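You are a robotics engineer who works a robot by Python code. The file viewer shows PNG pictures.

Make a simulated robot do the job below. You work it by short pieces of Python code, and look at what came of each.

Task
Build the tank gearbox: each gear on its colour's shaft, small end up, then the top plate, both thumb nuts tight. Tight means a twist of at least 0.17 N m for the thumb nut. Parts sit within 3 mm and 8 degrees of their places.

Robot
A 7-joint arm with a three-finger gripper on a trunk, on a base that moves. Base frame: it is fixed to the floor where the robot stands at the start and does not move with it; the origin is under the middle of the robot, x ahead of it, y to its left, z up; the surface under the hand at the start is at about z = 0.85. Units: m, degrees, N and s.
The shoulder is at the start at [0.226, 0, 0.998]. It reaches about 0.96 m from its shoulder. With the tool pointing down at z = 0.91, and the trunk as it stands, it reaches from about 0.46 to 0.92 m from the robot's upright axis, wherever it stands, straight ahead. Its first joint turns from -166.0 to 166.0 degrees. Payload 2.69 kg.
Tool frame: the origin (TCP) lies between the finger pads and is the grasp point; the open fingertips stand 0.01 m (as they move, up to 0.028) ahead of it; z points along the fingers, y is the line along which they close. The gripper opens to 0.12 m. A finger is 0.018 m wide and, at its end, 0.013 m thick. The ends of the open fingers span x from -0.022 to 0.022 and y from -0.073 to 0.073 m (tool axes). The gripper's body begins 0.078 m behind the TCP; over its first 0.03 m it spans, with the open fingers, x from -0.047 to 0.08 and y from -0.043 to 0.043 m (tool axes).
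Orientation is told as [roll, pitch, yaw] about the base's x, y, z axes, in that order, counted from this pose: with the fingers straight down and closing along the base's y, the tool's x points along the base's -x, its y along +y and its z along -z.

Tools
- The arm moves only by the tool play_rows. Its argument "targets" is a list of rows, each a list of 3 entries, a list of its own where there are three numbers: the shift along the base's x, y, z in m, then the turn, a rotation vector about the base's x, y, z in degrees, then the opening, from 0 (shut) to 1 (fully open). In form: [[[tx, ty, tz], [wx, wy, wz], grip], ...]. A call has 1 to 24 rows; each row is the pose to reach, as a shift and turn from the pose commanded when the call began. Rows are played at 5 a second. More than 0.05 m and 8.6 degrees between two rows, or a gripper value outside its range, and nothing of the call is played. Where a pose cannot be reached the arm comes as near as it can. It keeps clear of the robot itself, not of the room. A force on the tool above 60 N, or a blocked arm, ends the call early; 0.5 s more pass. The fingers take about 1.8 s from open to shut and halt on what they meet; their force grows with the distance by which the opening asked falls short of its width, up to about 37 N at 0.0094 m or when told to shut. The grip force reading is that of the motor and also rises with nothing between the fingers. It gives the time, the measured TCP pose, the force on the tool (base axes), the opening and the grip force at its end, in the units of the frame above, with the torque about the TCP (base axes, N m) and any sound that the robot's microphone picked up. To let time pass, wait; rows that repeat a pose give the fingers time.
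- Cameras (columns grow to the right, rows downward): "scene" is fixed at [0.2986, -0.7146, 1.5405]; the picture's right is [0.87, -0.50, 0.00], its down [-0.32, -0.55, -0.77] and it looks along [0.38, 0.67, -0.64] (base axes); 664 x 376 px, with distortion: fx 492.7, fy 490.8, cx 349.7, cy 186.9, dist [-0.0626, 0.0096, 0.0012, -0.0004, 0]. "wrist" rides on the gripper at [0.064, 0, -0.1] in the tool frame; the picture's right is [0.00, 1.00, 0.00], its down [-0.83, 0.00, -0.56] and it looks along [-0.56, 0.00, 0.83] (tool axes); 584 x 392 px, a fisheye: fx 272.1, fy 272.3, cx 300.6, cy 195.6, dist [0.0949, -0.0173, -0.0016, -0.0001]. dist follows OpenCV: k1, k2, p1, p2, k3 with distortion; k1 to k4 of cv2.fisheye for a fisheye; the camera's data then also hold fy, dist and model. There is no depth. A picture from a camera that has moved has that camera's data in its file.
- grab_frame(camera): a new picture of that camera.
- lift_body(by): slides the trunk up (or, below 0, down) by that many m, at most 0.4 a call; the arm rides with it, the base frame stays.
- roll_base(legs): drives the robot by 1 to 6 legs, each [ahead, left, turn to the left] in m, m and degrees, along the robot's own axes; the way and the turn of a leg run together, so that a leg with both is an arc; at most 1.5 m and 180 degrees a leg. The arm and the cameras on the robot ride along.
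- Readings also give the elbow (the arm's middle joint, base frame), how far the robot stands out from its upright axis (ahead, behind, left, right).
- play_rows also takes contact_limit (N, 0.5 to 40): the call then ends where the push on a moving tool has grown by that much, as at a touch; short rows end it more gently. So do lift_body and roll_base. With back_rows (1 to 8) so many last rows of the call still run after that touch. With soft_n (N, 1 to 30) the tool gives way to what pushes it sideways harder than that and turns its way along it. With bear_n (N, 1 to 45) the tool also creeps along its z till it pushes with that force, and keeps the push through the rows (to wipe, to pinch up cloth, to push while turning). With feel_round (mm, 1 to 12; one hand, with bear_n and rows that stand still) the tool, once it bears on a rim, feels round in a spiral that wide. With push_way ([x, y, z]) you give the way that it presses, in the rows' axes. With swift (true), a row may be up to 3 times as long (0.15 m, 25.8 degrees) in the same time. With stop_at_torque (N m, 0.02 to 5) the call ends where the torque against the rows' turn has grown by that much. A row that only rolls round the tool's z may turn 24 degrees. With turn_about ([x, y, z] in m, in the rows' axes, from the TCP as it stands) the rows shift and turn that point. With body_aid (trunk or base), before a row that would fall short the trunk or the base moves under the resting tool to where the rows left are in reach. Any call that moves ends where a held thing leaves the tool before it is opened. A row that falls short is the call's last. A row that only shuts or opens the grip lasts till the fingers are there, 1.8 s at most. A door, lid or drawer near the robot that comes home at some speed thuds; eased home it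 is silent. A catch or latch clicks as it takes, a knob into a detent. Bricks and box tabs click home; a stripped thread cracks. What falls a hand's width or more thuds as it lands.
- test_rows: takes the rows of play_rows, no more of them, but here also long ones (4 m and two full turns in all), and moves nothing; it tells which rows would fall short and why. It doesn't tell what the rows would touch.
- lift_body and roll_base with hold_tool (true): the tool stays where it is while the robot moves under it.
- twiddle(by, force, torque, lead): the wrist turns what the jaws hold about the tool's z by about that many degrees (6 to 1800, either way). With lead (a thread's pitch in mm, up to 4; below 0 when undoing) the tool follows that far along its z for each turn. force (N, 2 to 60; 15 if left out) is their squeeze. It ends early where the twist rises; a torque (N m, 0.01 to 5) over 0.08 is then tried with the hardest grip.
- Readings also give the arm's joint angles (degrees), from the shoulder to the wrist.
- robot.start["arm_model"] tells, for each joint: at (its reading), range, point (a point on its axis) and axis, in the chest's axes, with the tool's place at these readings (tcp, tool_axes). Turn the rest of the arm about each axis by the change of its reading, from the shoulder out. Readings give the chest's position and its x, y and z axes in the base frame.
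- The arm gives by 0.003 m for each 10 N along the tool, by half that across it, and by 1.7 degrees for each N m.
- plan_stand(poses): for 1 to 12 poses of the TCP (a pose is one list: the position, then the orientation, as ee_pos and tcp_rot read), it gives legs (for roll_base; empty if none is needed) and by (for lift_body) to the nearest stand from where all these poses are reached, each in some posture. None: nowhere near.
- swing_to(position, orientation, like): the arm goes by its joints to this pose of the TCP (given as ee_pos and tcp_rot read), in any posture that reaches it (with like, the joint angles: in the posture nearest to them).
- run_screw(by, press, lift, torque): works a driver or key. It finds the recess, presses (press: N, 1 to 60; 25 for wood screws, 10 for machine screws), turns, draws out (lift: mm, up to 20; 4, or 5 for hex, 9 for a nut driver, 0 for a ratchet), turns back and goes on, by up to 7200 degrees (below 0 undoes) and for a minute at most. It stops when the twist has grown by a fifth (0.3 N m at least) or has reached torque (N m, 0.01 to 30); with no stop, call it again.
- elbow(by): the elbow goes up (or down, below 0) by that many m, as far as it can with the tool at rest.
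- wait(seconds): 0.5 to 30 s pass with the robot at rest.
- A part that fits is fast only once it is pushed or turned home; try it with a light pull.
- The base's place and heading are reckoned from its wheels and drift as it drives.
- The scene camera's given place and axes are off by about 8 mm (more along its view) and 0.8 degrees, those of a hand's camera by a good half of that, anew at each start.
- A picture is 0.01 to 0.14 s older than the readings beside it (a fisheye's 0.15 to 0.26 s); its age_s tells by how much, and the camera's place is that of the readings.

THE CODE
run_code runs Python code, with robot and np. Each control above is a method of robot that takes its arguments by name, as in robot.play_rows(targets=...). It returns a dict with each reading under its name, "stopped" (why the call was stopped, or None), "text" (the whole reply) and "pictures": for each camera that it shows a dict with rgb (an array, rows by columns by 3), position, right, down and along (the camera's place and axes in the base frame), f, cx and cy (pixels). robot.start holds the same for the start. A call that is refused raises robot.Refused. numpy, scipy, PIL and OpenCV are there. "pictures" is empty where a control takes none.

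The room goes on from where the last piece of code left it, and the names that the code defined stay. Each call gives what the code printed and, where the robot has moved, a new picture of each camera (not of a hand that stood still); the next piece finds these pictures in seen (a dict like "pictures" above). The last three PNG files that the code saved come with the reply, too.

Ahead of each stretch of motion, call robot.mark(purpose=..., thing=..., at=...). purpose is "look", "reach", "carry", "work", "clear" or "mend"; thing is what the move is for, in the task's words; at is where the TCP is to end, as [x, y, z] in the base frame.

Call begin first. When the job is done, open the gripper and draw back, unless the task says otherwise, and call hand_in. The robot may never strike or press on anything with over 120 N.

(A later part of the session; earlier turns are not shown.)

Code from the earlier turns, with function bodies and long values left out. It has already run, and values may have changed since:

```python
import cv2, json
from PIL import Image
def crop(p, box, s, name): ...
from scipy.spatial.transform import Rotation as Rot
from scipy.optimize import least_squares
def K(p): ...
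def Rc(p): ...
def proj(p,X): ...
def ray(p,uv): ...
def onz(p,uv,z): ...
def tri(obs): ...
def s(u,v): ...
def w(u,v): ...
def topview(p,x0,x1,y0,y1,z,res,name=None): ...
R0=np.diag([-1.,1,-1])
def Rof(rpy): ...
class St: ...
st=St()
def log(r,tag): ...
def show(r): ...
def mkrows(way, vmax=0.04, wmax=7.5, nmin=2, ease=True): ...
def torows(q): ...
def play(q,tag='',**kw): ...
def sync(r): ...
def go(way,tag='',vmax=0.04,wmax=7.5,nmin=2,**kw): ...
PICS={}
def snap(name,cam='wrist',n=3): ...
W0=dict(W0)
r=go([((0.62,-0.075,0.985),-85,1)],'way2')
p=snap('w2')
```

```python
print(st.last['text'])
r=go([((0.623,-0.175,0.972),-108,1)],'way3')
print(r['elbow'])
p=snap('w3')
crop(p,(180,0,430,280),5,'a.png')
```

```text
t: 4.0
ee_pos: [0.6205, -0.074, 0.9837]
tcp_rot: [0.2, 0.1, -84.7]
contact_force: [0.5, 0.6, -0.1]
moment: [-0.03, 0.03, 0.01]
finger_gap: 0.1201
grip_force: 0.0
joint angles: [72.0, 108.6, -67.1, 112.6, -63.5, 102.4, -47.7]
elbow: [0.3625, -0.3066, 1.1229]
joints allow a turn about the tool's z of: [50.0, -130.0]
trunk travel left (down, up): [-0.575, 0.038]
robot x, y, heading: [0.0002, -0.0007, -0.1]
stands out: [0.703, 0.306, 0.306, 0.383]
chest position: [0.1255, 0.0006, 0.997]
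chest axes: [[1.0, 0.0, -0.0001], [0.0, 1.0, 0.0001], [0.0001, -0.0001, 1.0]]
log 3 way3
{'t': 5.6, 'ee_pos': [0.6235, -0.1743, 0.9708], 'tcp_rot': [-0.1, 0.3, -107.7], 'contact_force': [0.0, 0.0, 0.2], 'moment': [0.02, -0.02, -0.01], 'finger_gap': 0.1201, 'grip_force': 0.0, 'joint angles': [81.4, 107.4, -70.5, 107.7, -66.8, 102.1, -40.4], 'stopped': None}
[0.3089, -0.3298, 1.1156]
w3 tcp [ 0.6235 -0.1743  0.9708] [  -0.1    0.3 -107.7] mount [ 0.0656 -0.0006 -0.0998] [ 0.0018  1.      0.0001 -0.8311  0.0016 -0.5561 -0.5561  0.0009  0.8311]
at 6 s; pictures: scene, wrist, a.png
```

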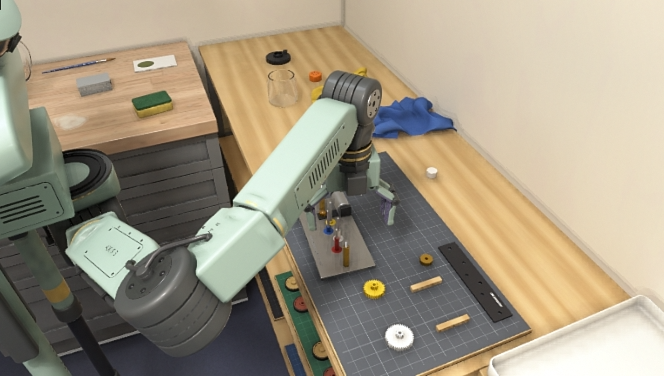

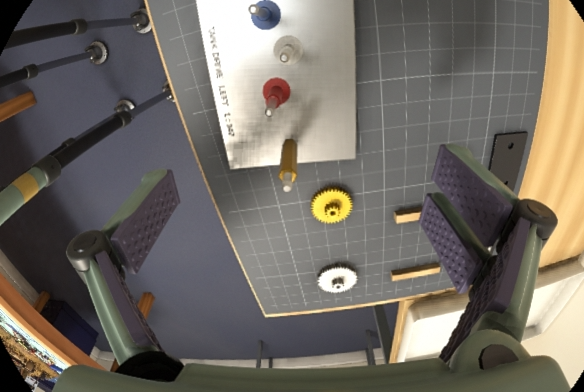

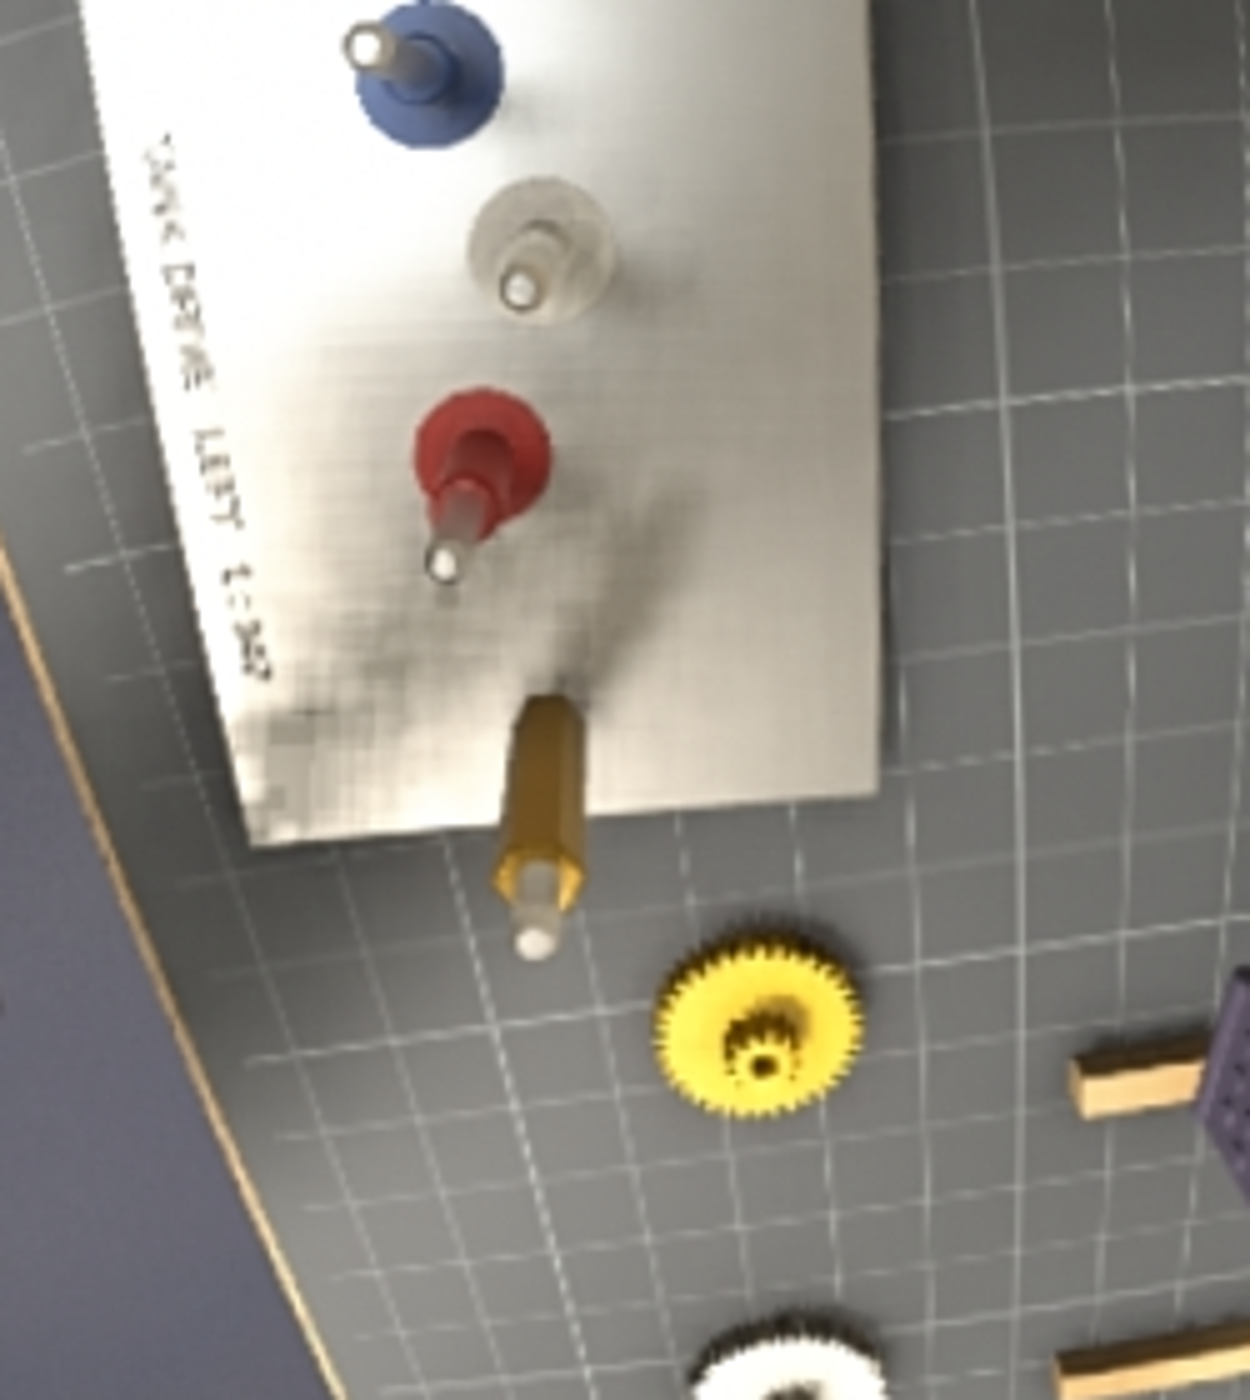

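```python
def cp(box,sc,u,v): return (box[0]+(u+.5)/sc-.5, box[1]+(v+.5)/sc-.5)
OBS={}
def add(name,box,sc,d):
    for k,(u,v) in d.items(): OBS[(name,k)]=cp(box,sc,u,v)
add('w0',(0,60),4,dict(nutA=(757,388),gblue=(840,557),gred=(820,705),nutB=(252,625),gyel=(143,415),c1=(614,320),c2=(187,258),c3=(232,467),p2=(137,445),dr=(305,375),db=(404,390),dy=(457,423),ty=(385,490),tb=(329,455),tw=(286,473),tr=(223,440)))
add('w1',(150,90),6,dict(c1=(828,112),c3=(426,1055),db=(583,636),dy=(719,608),dr=(399,779),ty=(691,795),tb=(535,822),tw=(484,938),tr=(331,970),p1=(899,655),p2=(200,1125),pin=(762,535)))
add('w1',(320,55),7,dict(nutA=(218,201),gblue=(705,472)))
add('w2',(180,10),5,dict(dy=(725,533),db=(611,640),dr=(524,899),dw=(631,797),ty=(762,661),tb=(619,792),tw=(639,964),tr=(510,1089),p1=(880,305),p2=(467,1325),pin=(710,400),c2=(227,1075),c3=(700,1189),gyel=(543,1331),nutB=(1038,1320)))
add('w3',(180,0),5,dict(db=(429,76),dw=(541,250),dr=(483,457),tb=(367,46),tw=(521,289),tr=(443,565),p2=(535,941),c2=(251,847),c3=(879,793),gyel=(763,1065)))
def corr(p,m):
    # mount correction m: shift (camera axes, m) and turn (camera axes, rad)
    q=dict(p); R=Rc(p); q['position']=np.array(p['position'])+R.T@m[:3]
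    R2=Rot.from_rotvec(m[3:6]).as_matrix().T@R
    q['right'],q['down'],q['along']=R2
    return q
def ba(names,sp=0.0003,sr=0.0005):
    keys=sorted({k for (n,k) in OBS if n in names and sum((m,k) in OBS for m in names)>=2})
    X0=np.array([tri([(PICS[n],OBS[(n,k)]) for n in names if (n,k) in OBS])[0] for k in keys])
    def res(x):
        m=x[:6]; d=x[6:6+6*len(names)].reshape(-1,6); X=x[6+6*len(names):].reshape(-1,3); out=[m[:3]/0.004,m[3:]/0.008,(d[:,:3]/sp).ravel(),(d[:,3:]/sr).ravel()]
        for i,n in enumerate(names):
            q=corr(PICS[n],m+d[i]); ii=[j for j,k in enumerate(keys) if (n,k) in OBS]
            out.append(((proj(q,X[ii])-np.array([OBS[(n,keys[j])] for j in ii]))/0.35).ravel())
        return np.concatenate(out)
    s=least_squares(res,np.r_[np.zeros(6+6*len(names)),X0.ravel()],x_scale=1e-3,loss='soft_l1')
    C=np.linalg.inv(s.jac.T@s.jac)
    print('cost',s.cost,'mount',s.x[:6]*1000,'+-',np.sqrt(np.diag(C))[:6]*1000)
    print(s.x[6:6+6*len(names)].reshape(-1,6)*1000)
    X=dict(zip(keys,s.x[6+6*len(names):].reshape(-1,3)))
    return s.x[:6],X,s
m,X,s_=ba(['w0','w1','w2','w3'])
for k in X: print(k,X[k])
m2,X2,s_=ba(['w0','w1','w2','w3'],1e-5,1e-5)
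m2,X2,s_=ba(['w0','w1','w2','w3'],1e-3,3e-3)
```

```text
cost 27.542316178308525 mount [ 6.0676 -0.3319 -0.1299 -6.4721 -1.7919 -0.6703] +- [1.8534 2.584  3.4511 3.2279 4.2114 5.2416]
[[-0.0189  0.0552 -0.0961 -0.057  -0.1476  0.0672]
 [ 0.0024 -0.4452  0.0681  0.2319  0.058  -0.0055]
 [ 0.2382  1.0957  0.1246 -0.1865  0.342  -0.2202]
 [-0.1752 -0.1021 -0.0952  0.0013 -0.225   0.1433]]
c1 [0.607  0.008  0.8617]
c2 [ 0.5589 -0.1968  0.8717]
c3 [ 0.661  -0.2186  0.8725]
db [ 0.6288 -0.0961  0.8705]
dr [ 0.618  -0.1487  0.8709]
dw [ 0.6355 -0.1234  0.8738]
dy [ 0.6457 -0.0759  0.8692]
gblue [0.7161 0.0835 0.8657]
gyel [ 0.6297 -0.2643  0.8761]
nutA [0.6365 0.0642 0.8657]
nutB [ 0.7359 -0.2298  0.8963]
p1 [ 0.6514 -0.029   0.9322]
p2 [ 0.6142 -0.1923  0.9355]
pin [ 0.6393 -0.052   0.8815]
tb [ 0.6294 -0.0959  0.9238]
tr [ 0.6182 -0.1491  0.9244]
tw [ 0.6358 -0.1239  0.9236]
ty [ 0.6465 -0.0764  0.9216]
cost 51.35816593293769 mount [ 7.5175 -1.1137 -0.9185 -6.5457  1.117  -3.5571] +- [1.1317 2.4339 3.5623 3.3184 2.864  2.9737]
[[ 0.0001  0.0005 -0.     -0.0002 -0.     -0.0001]
 [-0.0002 -0.002   0.0003  0.0006 -0.      0.0001]
 [ 0.0001  0.0026  0.0002 -0.0006  0.0001 -0.0001]
 [ 0.0001 -0.0011 -0.0004  0.0002 -0.      0.0001]]
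cost 18.966612736261894 mount [ 1.7408 -0.2496 -0.161  -5.3262  1.5382  2.5415] +- [2.9545 2.7145 3.4912 3.8223 5.4806 6.5887]
[[-0.0771 -0.0005 -0.2613 -0.1712 -0.9681  0.9017]
 [ 0.24   -0.4773  0.1355  0.8697  1.2797 -0.4073]
 [ 0.2966  1.0306  0.2972 -0.588   1.8902 -2.1377]
 [-0.3628 -0.3168 -0.1792 -0.7316 -1.963   1.9275]]
at 6 s; pictures: none, as the robot has not moved
```

```python
for n,f in zip(['w1','w2','w3'],'abc'):
    topview(corr(PICS[n],m),0.5,0.9,-0.46,0.16,0.865,0.0005,f+'.png')
```

```text
at 6 s; pictures: a.png, b.png, c.png
```

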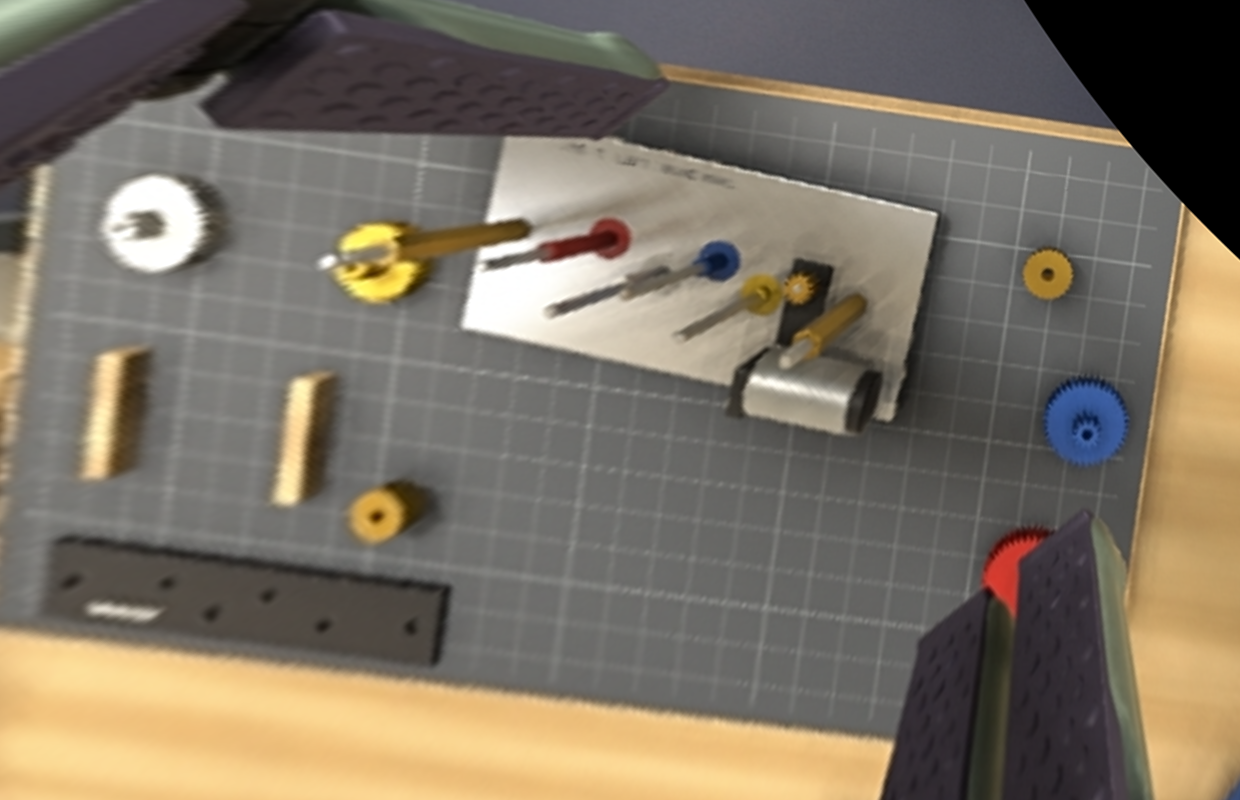

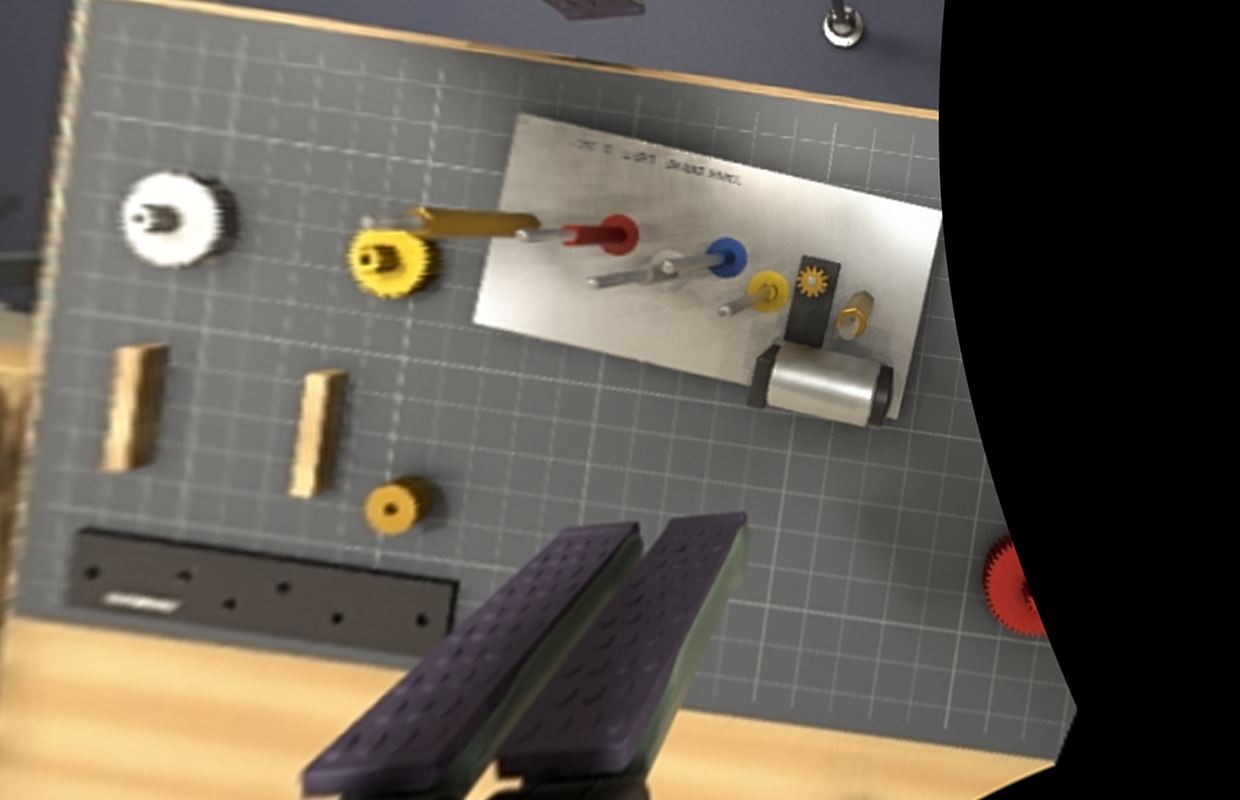

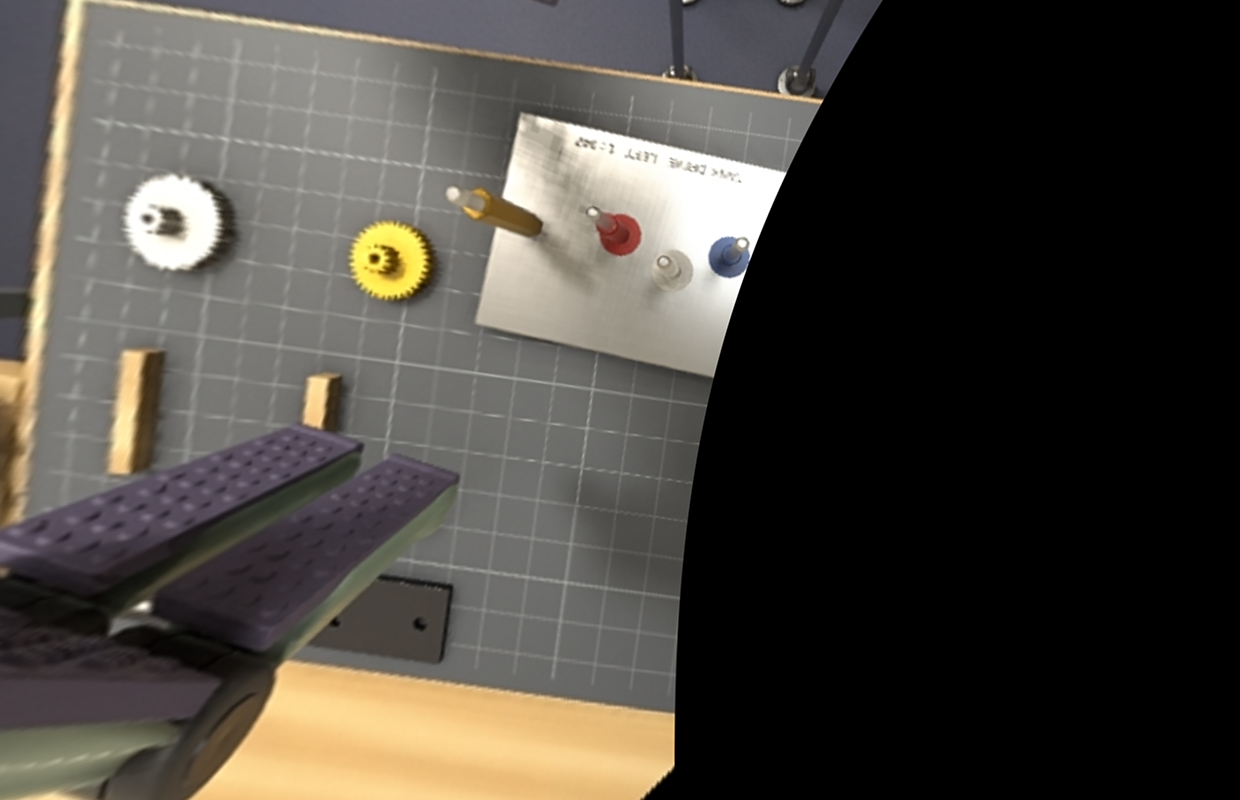

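```python
from scipy.ndimage import map_coordinates, gaussian_filter
GR=np.array([0.6935,-0.165,0.865,np.radians(-7.0),0.0198])   # x,y,z,yaw,pitch
def g2w(G,ij):
    c,s=np.cos(G[3]),np.sin(G[3]); ij=np.atleast_2d(ij)
    return np.c_[G[0]+G[4]*(c*ij[:,0]-s*ij[:,1]),G[1]+G[4]*(s*ij[:,0]+c*ij[:,1]),np.full(len(ij),G[2])]
SMP=[]
for i in range(-7,8):
    for j in np.arange(-12,14,1.):
        for f in (0.25,0.42,0.58,0.75): SMP.append((i,j+f,0))
for j in range(-12,15):
    for i in np.arange(-7,7,1.):
        for f in (0.25,0.42,0.58,0.75): SMP.append((i+f,j,1))
SMP=np.array(SMP)
def gridpts(p,G,rng=3.0,minc=4):
    ij=SMP[:,:2]; t=np.where(SMP[:,2:3]==0,np.array([[0,1.]]),np.array([[1.,0]])); nn=t[:,::-1]
    Xw=g2w(G,ij); uv=proj(p,Xw); tt=proj(p,g2w(G,ij+0.02*t))-uv; tl=np.linalg.norm(tt,axis=1); tt/=tl[:,None]
    n=np.c_[-tt[:,1],tt[:,0]]; cell=np.abs(np.sum((proj(p,g2w(G,ij+0.02*nn))-uv)*n,1))*50
    H,W=p['rgb'].shape[:2]
    front=((Xw-p['position'])@Rc(p)[2])>0.02
    ok=front&(uv[:,0]>8)&(uv[:,0]<W-8)&(uv[:,1]>8)&(uv[:,1]<H-8)&(cell>8)
    idx=np.where(ok)[0]; im=p['rgb'].astype(float); gray=im.mean(2); sat=(im.max(2)-im.min(2))/(gray+1)
    ss=np.arange(-rng-2,rng+2.01,0.25); out=[]
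    for k in idx:
        al=np.linspace(-1,1,5)*min(0.08*tl[k]*50,4)
        P=uv[k]+ss[:,None,None]*n[k]+al[None,:,None]*tt[k]
        pr=map_coordinates(gray,[P[...,1],P[...,0]],order=1,mode='nearest').mean(1)
        sa=map_coordinates(sat,[P[...,1],P[...,0]],order=1,mode='nearest').max()
        if sa>(0.16 if p['model']=='fisheye' else 0.3): continue
        rs=pr[7:-7]-0.5*(pr[:-14]+pr[14:]); j=np.argmax(rs)
        if j<=0 or j>=len(rs)-1 or rs[j]<minc or rs[j]>70: continue
        if abs(pr[j]-pr[j+14])>0.5*rs[j]+1 or not(45<pr[j]<165): continue
        lo=max(0,j-5);hi=min(len(rs),j+6); wv=np.maximum(rs[lo:hi]-0.35*rs[j],0)
        off=np.sum(wv*ss[7:-7][lo:hi])/wv.sum()
        out.append((*ij[k],*(uv[k]+off*n[k]),*n[k]))
    return np.array(out)
def gridres(p,G,gp): return np.sum((proj(p,g2w(G,gp[:,:2]))-gp[:,2:4])*gp[:,4:6],1)
def gridfit(p,G,d0=None,rngs=(4,3,2,1.5),verbose=True):
    d=np.zeros(6) if d0 is None else d0.copy()
    for rng in rngs:
        gp=gridpts(corr(p,d),G,rng)
        s=least_squares(lambda x:np.r_[gridres(corr(p,x),G,gp)/0.25,x[:3]/0.02,x[3:]/0.04],d,x_scale=1e-3,loss='cauchy' if rng<3.5 else 'soft_l1'); d=s.x
    e=gridres(corr(p,d),G,gp); gp=gp[np.abs(e)<0.7]; e=e[np.abs(e)<0.7]
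    if verbose: print('n',len(gp),'rms',round(e.std(),3),'d',d*1000)
    return d,gp
GP={};DD={}
for n in ['w3','w2','w1','w0']:
    DD[n],GP[n]=gridfit(PICS[n],GR,m)
def drawgp(n,f):
    im=cv2.resize(PICS[n]['rgb'],None,fx=2,fy=2,interpolation=cv2.INTER_CUBIC)
    for a in GP[n]: cv2.circle(im,(int(a[2]*2+1),int(a[3]*2+1)),1,(255,0,0),-1)
    Image.fromarray(im).save(f)
drawgp('w1','a.png');drawgp('w2','b.png');drawgp('w0','c.png')
```

```text
n 915 rms 0.215 d [ 1.9233  3.6498  0.6022  0.914  16.2997 -8.8975]
n 1168 rms 0.231 d [ -1.039    5.1938   1.4691  -2.7704  22.0952 -11.4372]
n 1278 rms 0.232 d [ -6.7767   3.6142  -0.5577   1.1171  27.1135 -10.1472]
n 469 rms 0.222 d [-12.6866  -2.6169  -4.2938  -7.1996  20.5254  -3.0223]
at 6 s; pictures: a.png, b.png, c.png
```

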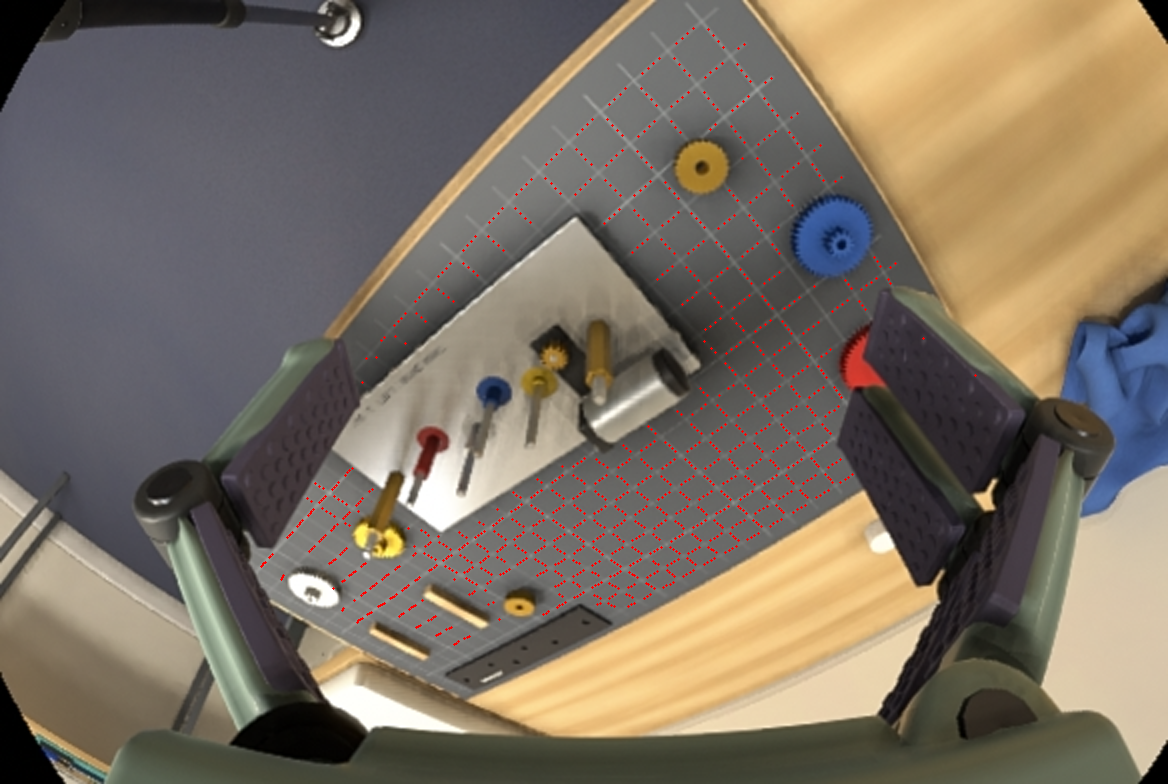

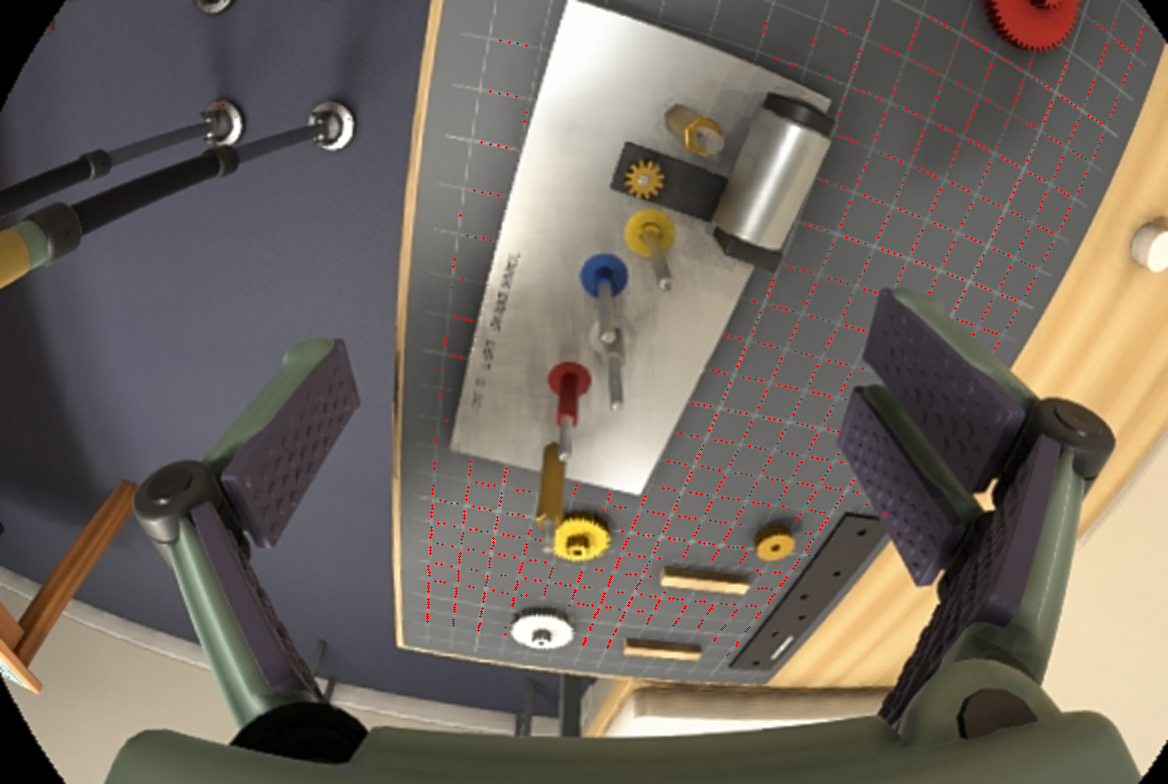

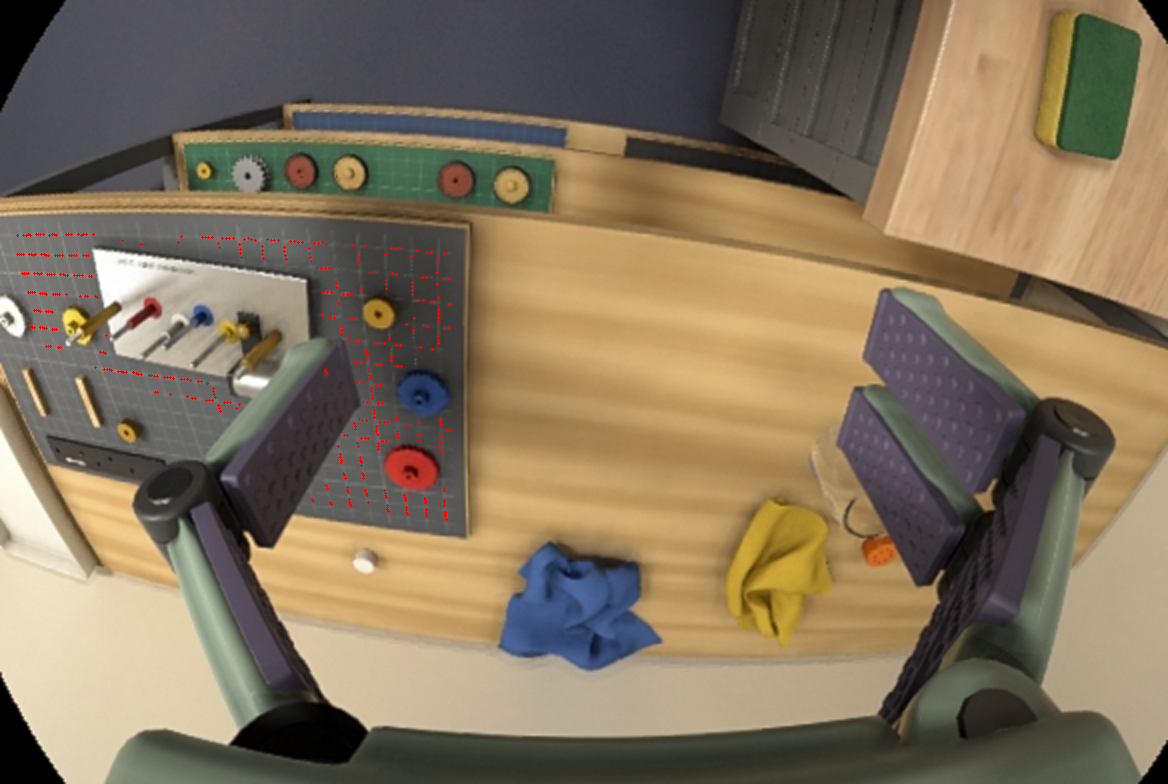

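```python
def joint(names,G0,m0,sp=0.0006,sr=0.002,pitch=None,verbose=True):
    N=len(names)
    def res(x):
        m=x[:6]; G=x[6:11]; d=x[11:].reshape(-1,6)
        out=[m[:3]/0.003,m[3:]/0.006,(d[:,:3]/sp).ravel(),(d[:,3:]/sr).ravel()]
        if pitch: out.append([(G[4]-pitch)/1e-6])
        for i,n in enumerate(names): out.append(gridres(corr(PICS[n],m+d[i]),G,GP[n])/0.5)
        return np.concatenate(out)
    s=least_squares(res,np.r_[m0,G0,np.zeros(6*N)],x_scale=1e-3)
    C=np.linalg.inv(s.jac.T@s.jac); sd=np.sqrt(np.diag(C))
    if verbose:
        print('cost',s.cost,'\nmount',s.x[:6]*1000,'+-',sd[:6]*1000); print('G',s.x[6:11]*1000,'+-',sd[6:11]*1000)
        for n,d in zip(names,s.x[11:].reshape(-1,6)): print(n,d*1000)
    return s.x[:6],s.x[6:11],{n:s.x[:6]+d for n,d in zip(names,s.x[11:].reshape(-1,6))}
NM=['w0','w1','w2','w3']
m,GR,DD=joint(NM,GR,m)
for n in NM: DD[n],GP[n]=gridfit(PICS[n],GR,DD[n],(2,1.5))
m,GR,DD=joint(NM,GR,m)
m_,G_,D_=joint(NM,GR,m,pitch=0.02)
def C(n): return corr(PICS[n],DD[n])
def points():
    X={}
    for k in sorted({k for n,k in OBS}):
        ob=[(C(n),uv) for (n,kk),uv in OBS.items() if kk==k and n in DD]
        if len(ob)<2: continue
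        x,_=tri(ob); s=least_squares(lambda x:np.concatenate([proj(p,x)[0]-uv for p,uv in ob]),x,x_scale=1e-3); X[k]=s.x
        print(k,s.x,np.round(s.fun,1))
    return X
X=points()
```

```text
cost 410.2780940127179 
mount [-2.5221 -2.1873 -1.4864 -1.4788 13.8743  1.876 ] +- [1.1643 1.9088 2.5712 1.0677 2.7984 4.0445]
G [ 690.0617 -158.7563  863.0592 -134.5333   19.8039] +- [1.5996 1.5741 3.2588 4.8474 0.0979]
w0 [-0.5116  0.4654  0.0152 -3.4486 -1.6415  5.1906]
w1 [ 0.1305 -0.6816 -1.1653  2.6083  6.2551 -1.6235]
w2 [ 0.6471  0.1799  0.5243 -1.3986  1.0861 -2.9697]
w3 [-0.3669 -0.0511  0.5664  2.0745 -4.1581 -0.389 ]
n 468 rms 0.222 d [-3.5098 -2.6028 -2.0263 -7.3081 13.6245  7.221 ]
n 1277 rms 0.232 d [-2.3738 -2.8862 -2.6365  1.0354 20.2555  0.1409]
n 1168 rms 0.23 d [-1.9519 -1.9989 -1.0283 -2.8669 15.2429 -1.152 ]
n 915 rms 0.215 d [-2.8538 -2.1456 -0.9425  0.8833  9.4838  1.4138]
cost 409.2030253529347 
mount [-2.5193 -2.1863 -1.4854 -1.4741 13.8724  1.8765] +- [1.1643 1.9088 2.5712 1.0676 2.7984 4.0445]
G [ 690.0635 -158.7562  863.0585 -134.5344   19.8039] +- [1.5997 1.5741 3.2588 4.8474 0.0979]
w0 [-0.5105  0.4654  0.0161 -3.4524 -1.6448  5.1829]
w1 [ 0.1278 -0.6827 -1.1674  2.6049  6.2598 -1.6097]
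w2 [ 0.65    0.1824  0.5272 -1.3861  1.0841 -2.9761]
w3 [-0.368  -0.0527  0.5646  2.0697 -4.1577 -0.3886]
cost 411.195388459496 
mount [-0.4295 -2.009  -1.3621 -1.7348 13.6535  2.1293] +- [0.5199 1.9092 2.5712 1.0596 2.7895 4.0313]
G [ 692.7529 -160.1931  860.5929 -134.9132   20.    ] +- [0.8761 1.408  3.0171 4.8298 0.001 ]
w0 [-0.2848  0.8617 -0.439  -4.2676 -1.6312  5.0556]
w1 [-0.1975 -0.6162 -1.2141  2.8239  6.2019 -1.5586]
w2 [ 0.537  -0.0514  0.6999 -1.0942  1.0533 -2.9417]
w3 [-0.0718 -0.2744  0.8987  2.3451 -4.107  -0.3187]
c1 [0.6006 0.0118 0.8694] [-0.2 -0.2  0.2  0. ]
c2 [ 0.5555 -0.1909  0.8728] [-0.6  0.1 -0.4 -0.2  0.4 -0.3]
c3 [ 0.6564 -0.2132  0.8725] [ 0.2  0.4 -0.5  0.1 -0.  -0.3  0.1  0.1]
db [ 0.6237 -0.0914  0.8732] [ 0.6  0.4  0.   0.  -0.4  0.2  0.1 -0.1]
dr [ 0.6133 -0.1433  0.8728] [ 0.3  0.1  0.2 -0.  -0.2  0.2 -0.   0. ]
dw [ 0.6305 -0.1181  0.8765] [ 0.2 -0.  -0.1  0.1]
dy [ 0.6401 -0.0714  0.8723] [ 0.4  0.3 -0.   0.  -0.2  0.1]
gblue [0.7046 0.0862 0.8767] [ 0.2  1.  -0.5 -0.3]
gyel [ 0.6255 -0.2586  0.8759] [-0.4  0.8 -0.4 -0.9  0.2  0.3]
nutA [0.6284 0.0668 0.8753] [ 0.1  0.1 -0.1 -0. ]
nutB [ 0.744  -0.2479  0.8771] [ 0.1  0.1 -0.1  0. ]
p1 [ 0.6441 -0.0254  0.9364] [ 0.3  0.1 -0.2  0.1]
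p2 [ 0.6092 -0.1864  0.9362] [-0.3  0.4 -0.2 -0.1  0.1 -0.3  0.   0.1]
pin [ 0.6335 -0.048   0.8847] [ 0.1  0.  -0.1  0. ]
tb [ 0.6237 -0.0913  0.9261] [ 0.4  0.5 -0.1  0.2 -0.6 -0.1  0.3 -0.1]
tr [ 0.613  -0.1436  0.9262] [ 0.4 -0.6 -0.4  0.3 -0.4  0.4  0.4 -0.5]
tw [ 0.6301 -0.1189  0.9255] [-0.1  0.  -0.2 -0.2  0.   0.1  0.1 -0.1]
ty [ 0.64   -0.0718  0.925 ] [ 0.4  0.5 -0.1 -0.2 -0.1  0.1]
at 6 s; pictures: none, as the robot has not moved
```

```python
PICS['w0']['cmd']=(np.array(robot.start['ee_pos']),np.zeros(3))
PICS['w1']['cmd']=(np.array([0.605,0.02,1.02]),np.array([0,0,-52.]))
PICS['w2']['cmd']=(np.array([0.62,-0.075,0.985]),np.array([0,0,-85.]))
PICS['w3']['cmd']=(np.array([0.623,-0.175,0.972]),np.array([0,0,-108.]))
def look(name,rngs=(4,3,2,1.5)):
    p=snap(name); p['cmd']=(st.p.copy(),st.e.copy())
    DD[name],GP[name]=gridfit(p,GR,m,rngs)
    return C(name)
r=go([((0.625,-0.228,0.966),-104,0.6),((0.6265,-0.260,0.922),-102.2,0.21)],'over yellow',vmax=0.015)
p=look('y0')
crop(p,(200,120,420,320),6,'a.png')
```

```text
log 4 over yellow
{'t': 8.0, 'ee_pos': [0.6277, -0.2593, 0.9207], 'tcp_rot': [-0.2, 0.2, -102.2], 'contact_force': [0.2, 1.3, 0.5], 'moment': [-0.04, -0.02, 0.0], 'finger_gap': 0.0248, 'grip_force': 0.0, 'joint angles': [86.3, 102.6, -76.7, 103.0, -74.3, 99.8, -58.2], 'stopped': None}
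y0 tcp [ 0.6277 -0.2593  0.9207] [  -0.2    0.2 -102.2] mount [ 0.064  -0.0013 -0.0994] [ 0.0025  1.     -0.0015 -0.8301  0.0013 -0.5576 -0.5576  0.0026  0.8301]
n 590 rms 0.273 d [-1.4488  1.0193 -1.513   6.097   7.0669  3.9816]
at 8 s; pictures: scene, wrist, a.png
```

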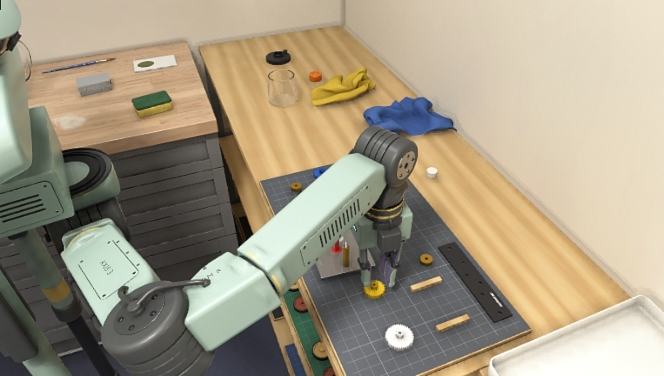

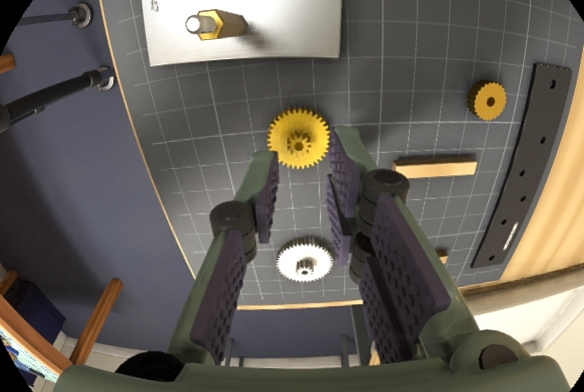

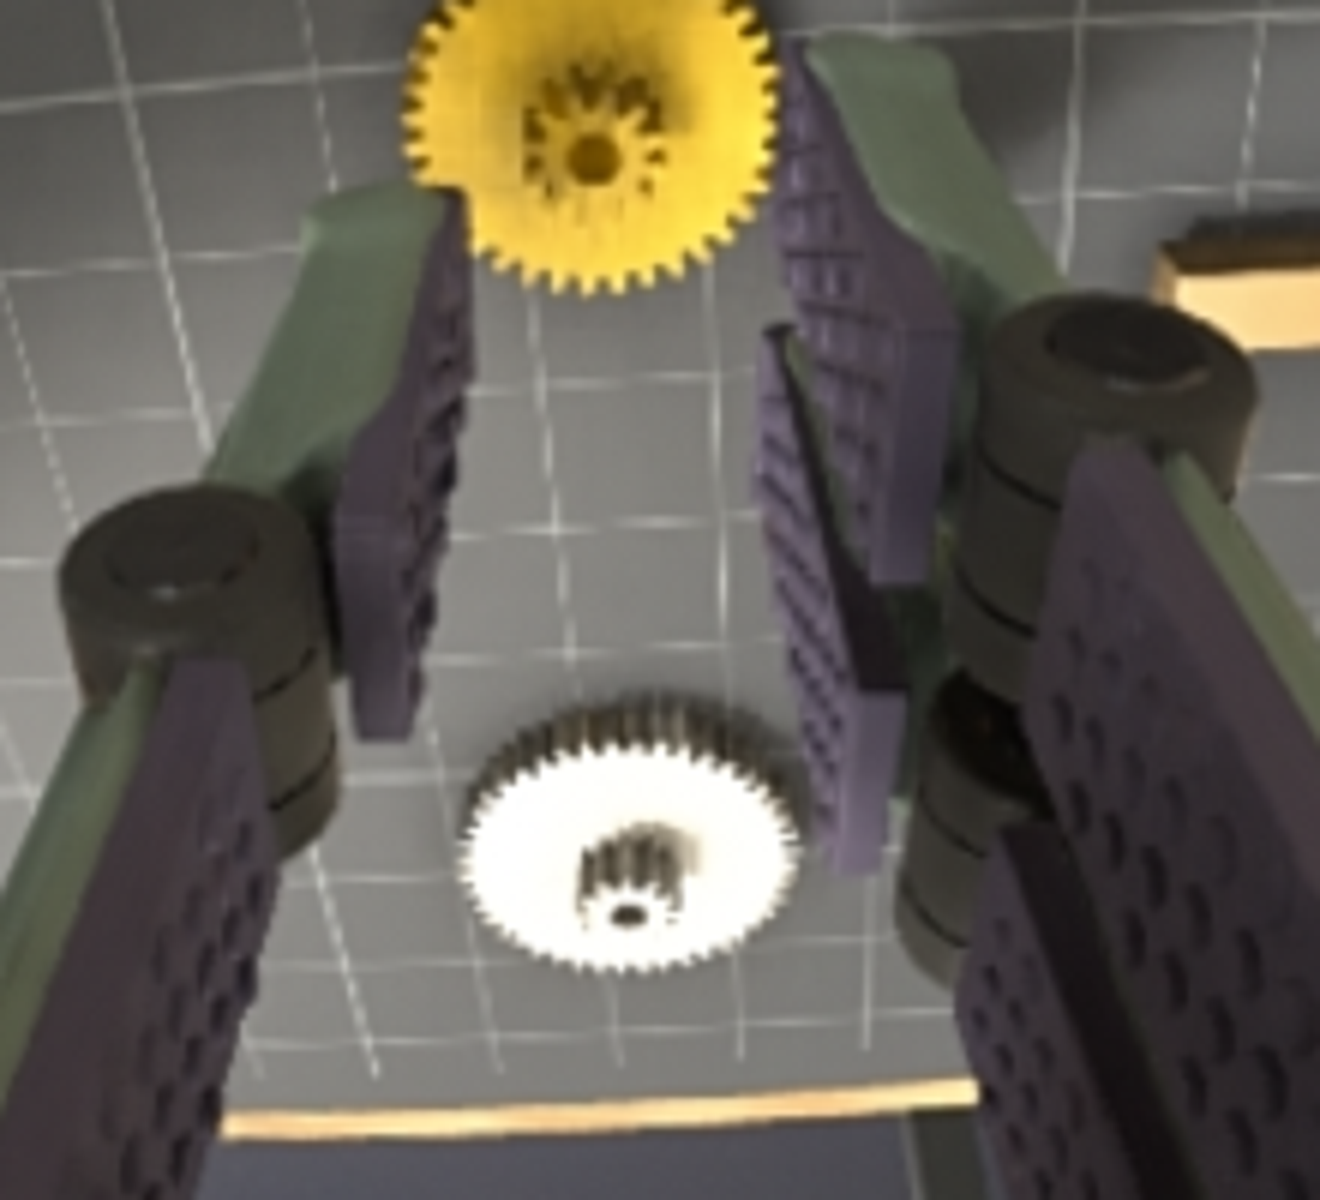

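```python
add('y0',(200,120),6,dict(gyel=(594,159),gwhite=(628,915)))
NM=['w0','w1','w2','w3','y0']
m,GR,DD=joint(NM,GR,m)
for n in NM: DD[n],GP[n]=gridfit(PICS[n],GR,DD[n],(2,1.5))
X=points()
crop(PICS['y0'],(240,100,370,230),9,'a.png')
im=Image.new('RGB',(1440,1120))
a=Image.fromarray(PICS['w1']['rgb']); im.paste(a.crop((100,150,190,290)).resize((720,1120),Image.BICUBIC),(0,0)); a=Image.fromarray(PICS['w3']['rgb']); im.paste(a.crop((405,135,495,275)).resize((720,1120),Image.BICUBIC),(720,0)); im.save('b.png')
crop(PICS['y0'],(440,50,584,280),5,'c.png')
```

```text
cost 510.71593365971165 
mount [-2.6687 -2.1879 -1.4128  0.1767 13.2381  1.3264] +- [0.9675 1.8721 2.5625 0.9463 2.2674 3.2339]
G [ 689.6164 -157.6614  863.3773 -133.2821   19.7364] +- [1.219  1.2829 3.1188 3.8188 0.0686]
w0 [-0.6231  0.3692  0.4854 -3.935  -0.6477  4.8162]
w1 [ 0.1614 -1.1478 -0.9814  1.2394  7.4974 -2.1805]
w2 [ 0.5166 -0.4272  0.5124 -2.8513  2.2711 -3.5798]
w3 [-0.7439 -0.8005  0.4077  0.653  -3.0658 -1.0256]
y0 [ 0.5823  1.9188 -0.4805  4.9135 -4.5841  2.1171]
n 467 rms 0.222 d [-4.0082 -3.2491 -1.357  -7.3448 14.3399  6.1752]
n 1277 rms 0.232 d [-2.511  -3.4517 -2.3429  1.0436 20.9493 -0.9   ]
n 1168 rms 0.23 d [-2.2694 -2.6694 -0.9549 -2.8566 15.9363 -2.1933]
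n 915 rms 0.215 d [-3.4381 -2.9623 -1.0154  0.8859 10.1737  0.3702]
n 590 rms 0.273 d [-1.9108 -0.01   -1.9292  6.0999  7.7596  2.9379]
c1 [0.6003 0.0122 0.8696] [-0.2 -0.2  0.1  0. ]
c2 [ 0.5555 -0.1899  0.873 ] [-0.7  0.1 -0.4 -0.2  0.4 -0.3]
c3 [ 0.6562 -0.2119  0.8728] [ 0.2  0.4 -0.5  0.  -0.  -0.3  0.1  0.1]
db [ 0.6234 -0.0906  0.8735] [ 0.6  0.4 -0.  -0.  -0.4  0.2  0.1 -0.1]
dr [ 0.6131 -0.1423  0.873 ] [ 0.2  0.1  0.2 -0.1 -0.2  0.2  0.  -0. ]
dw [ 0.6302 -0.1173  0.8768] [ 0.2 -0.  -0.1  0.1]
dy [ 0.6397 -0.0706  0.8726] [ 0.3  0.3 -0.1  0.  -0.2  0.1]
gblue [0.7038 0.0865 0.8771] [ 0.2  1.  -0.5 -0.3]
gyel [ 0.6255 -0.2552  0.8779] [-0.5  1.2 -0.2 -0.8  0.  -0.3 -0.2  0.4]
nutA [0.6279 0.067  0.8756] [ 0.1  0.1 -0.1 -0. ]
nutB [ 0.7435 -0.2464  0.8774] [ 0.1  0.  -0.   0. ]
p1 [ 0.6436 -0.0248  0.9365] [ 0.3  0.1 -0.2  0.1]
p2 [ 0.609  -0.1854  0.9362] [-0.3  0.4 -0.3 -0.1  0.1 -0.3  0.   0. ]
pin [ 0.6331 -0.0473  0.885 ] [ 0.  0. -0.  0.]
tb [ 0.6234 -0.0906  0.9261] [ 0.4  0.6 -0.2  0.2 -0.6 -0.1  0.3 -0.1]
tr [ 0.6128 -0.1427  0.9262] [ 0.4 -0.6 -0.5  0.3 -0.4  0.4  0.4 -0.5]
tw [ 0.6298 -0.118   0.9256] [-0.1  0.1 -0.2 -0.2  0.1  0.1  0.1 -0.1]
ty [ 0.6396 -0.071   0.9251] [ 0.4  0.6 -0.2 -0.2 -0.1  0.1]
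at 8 s; pictures: a.png, b.png, c.png
```

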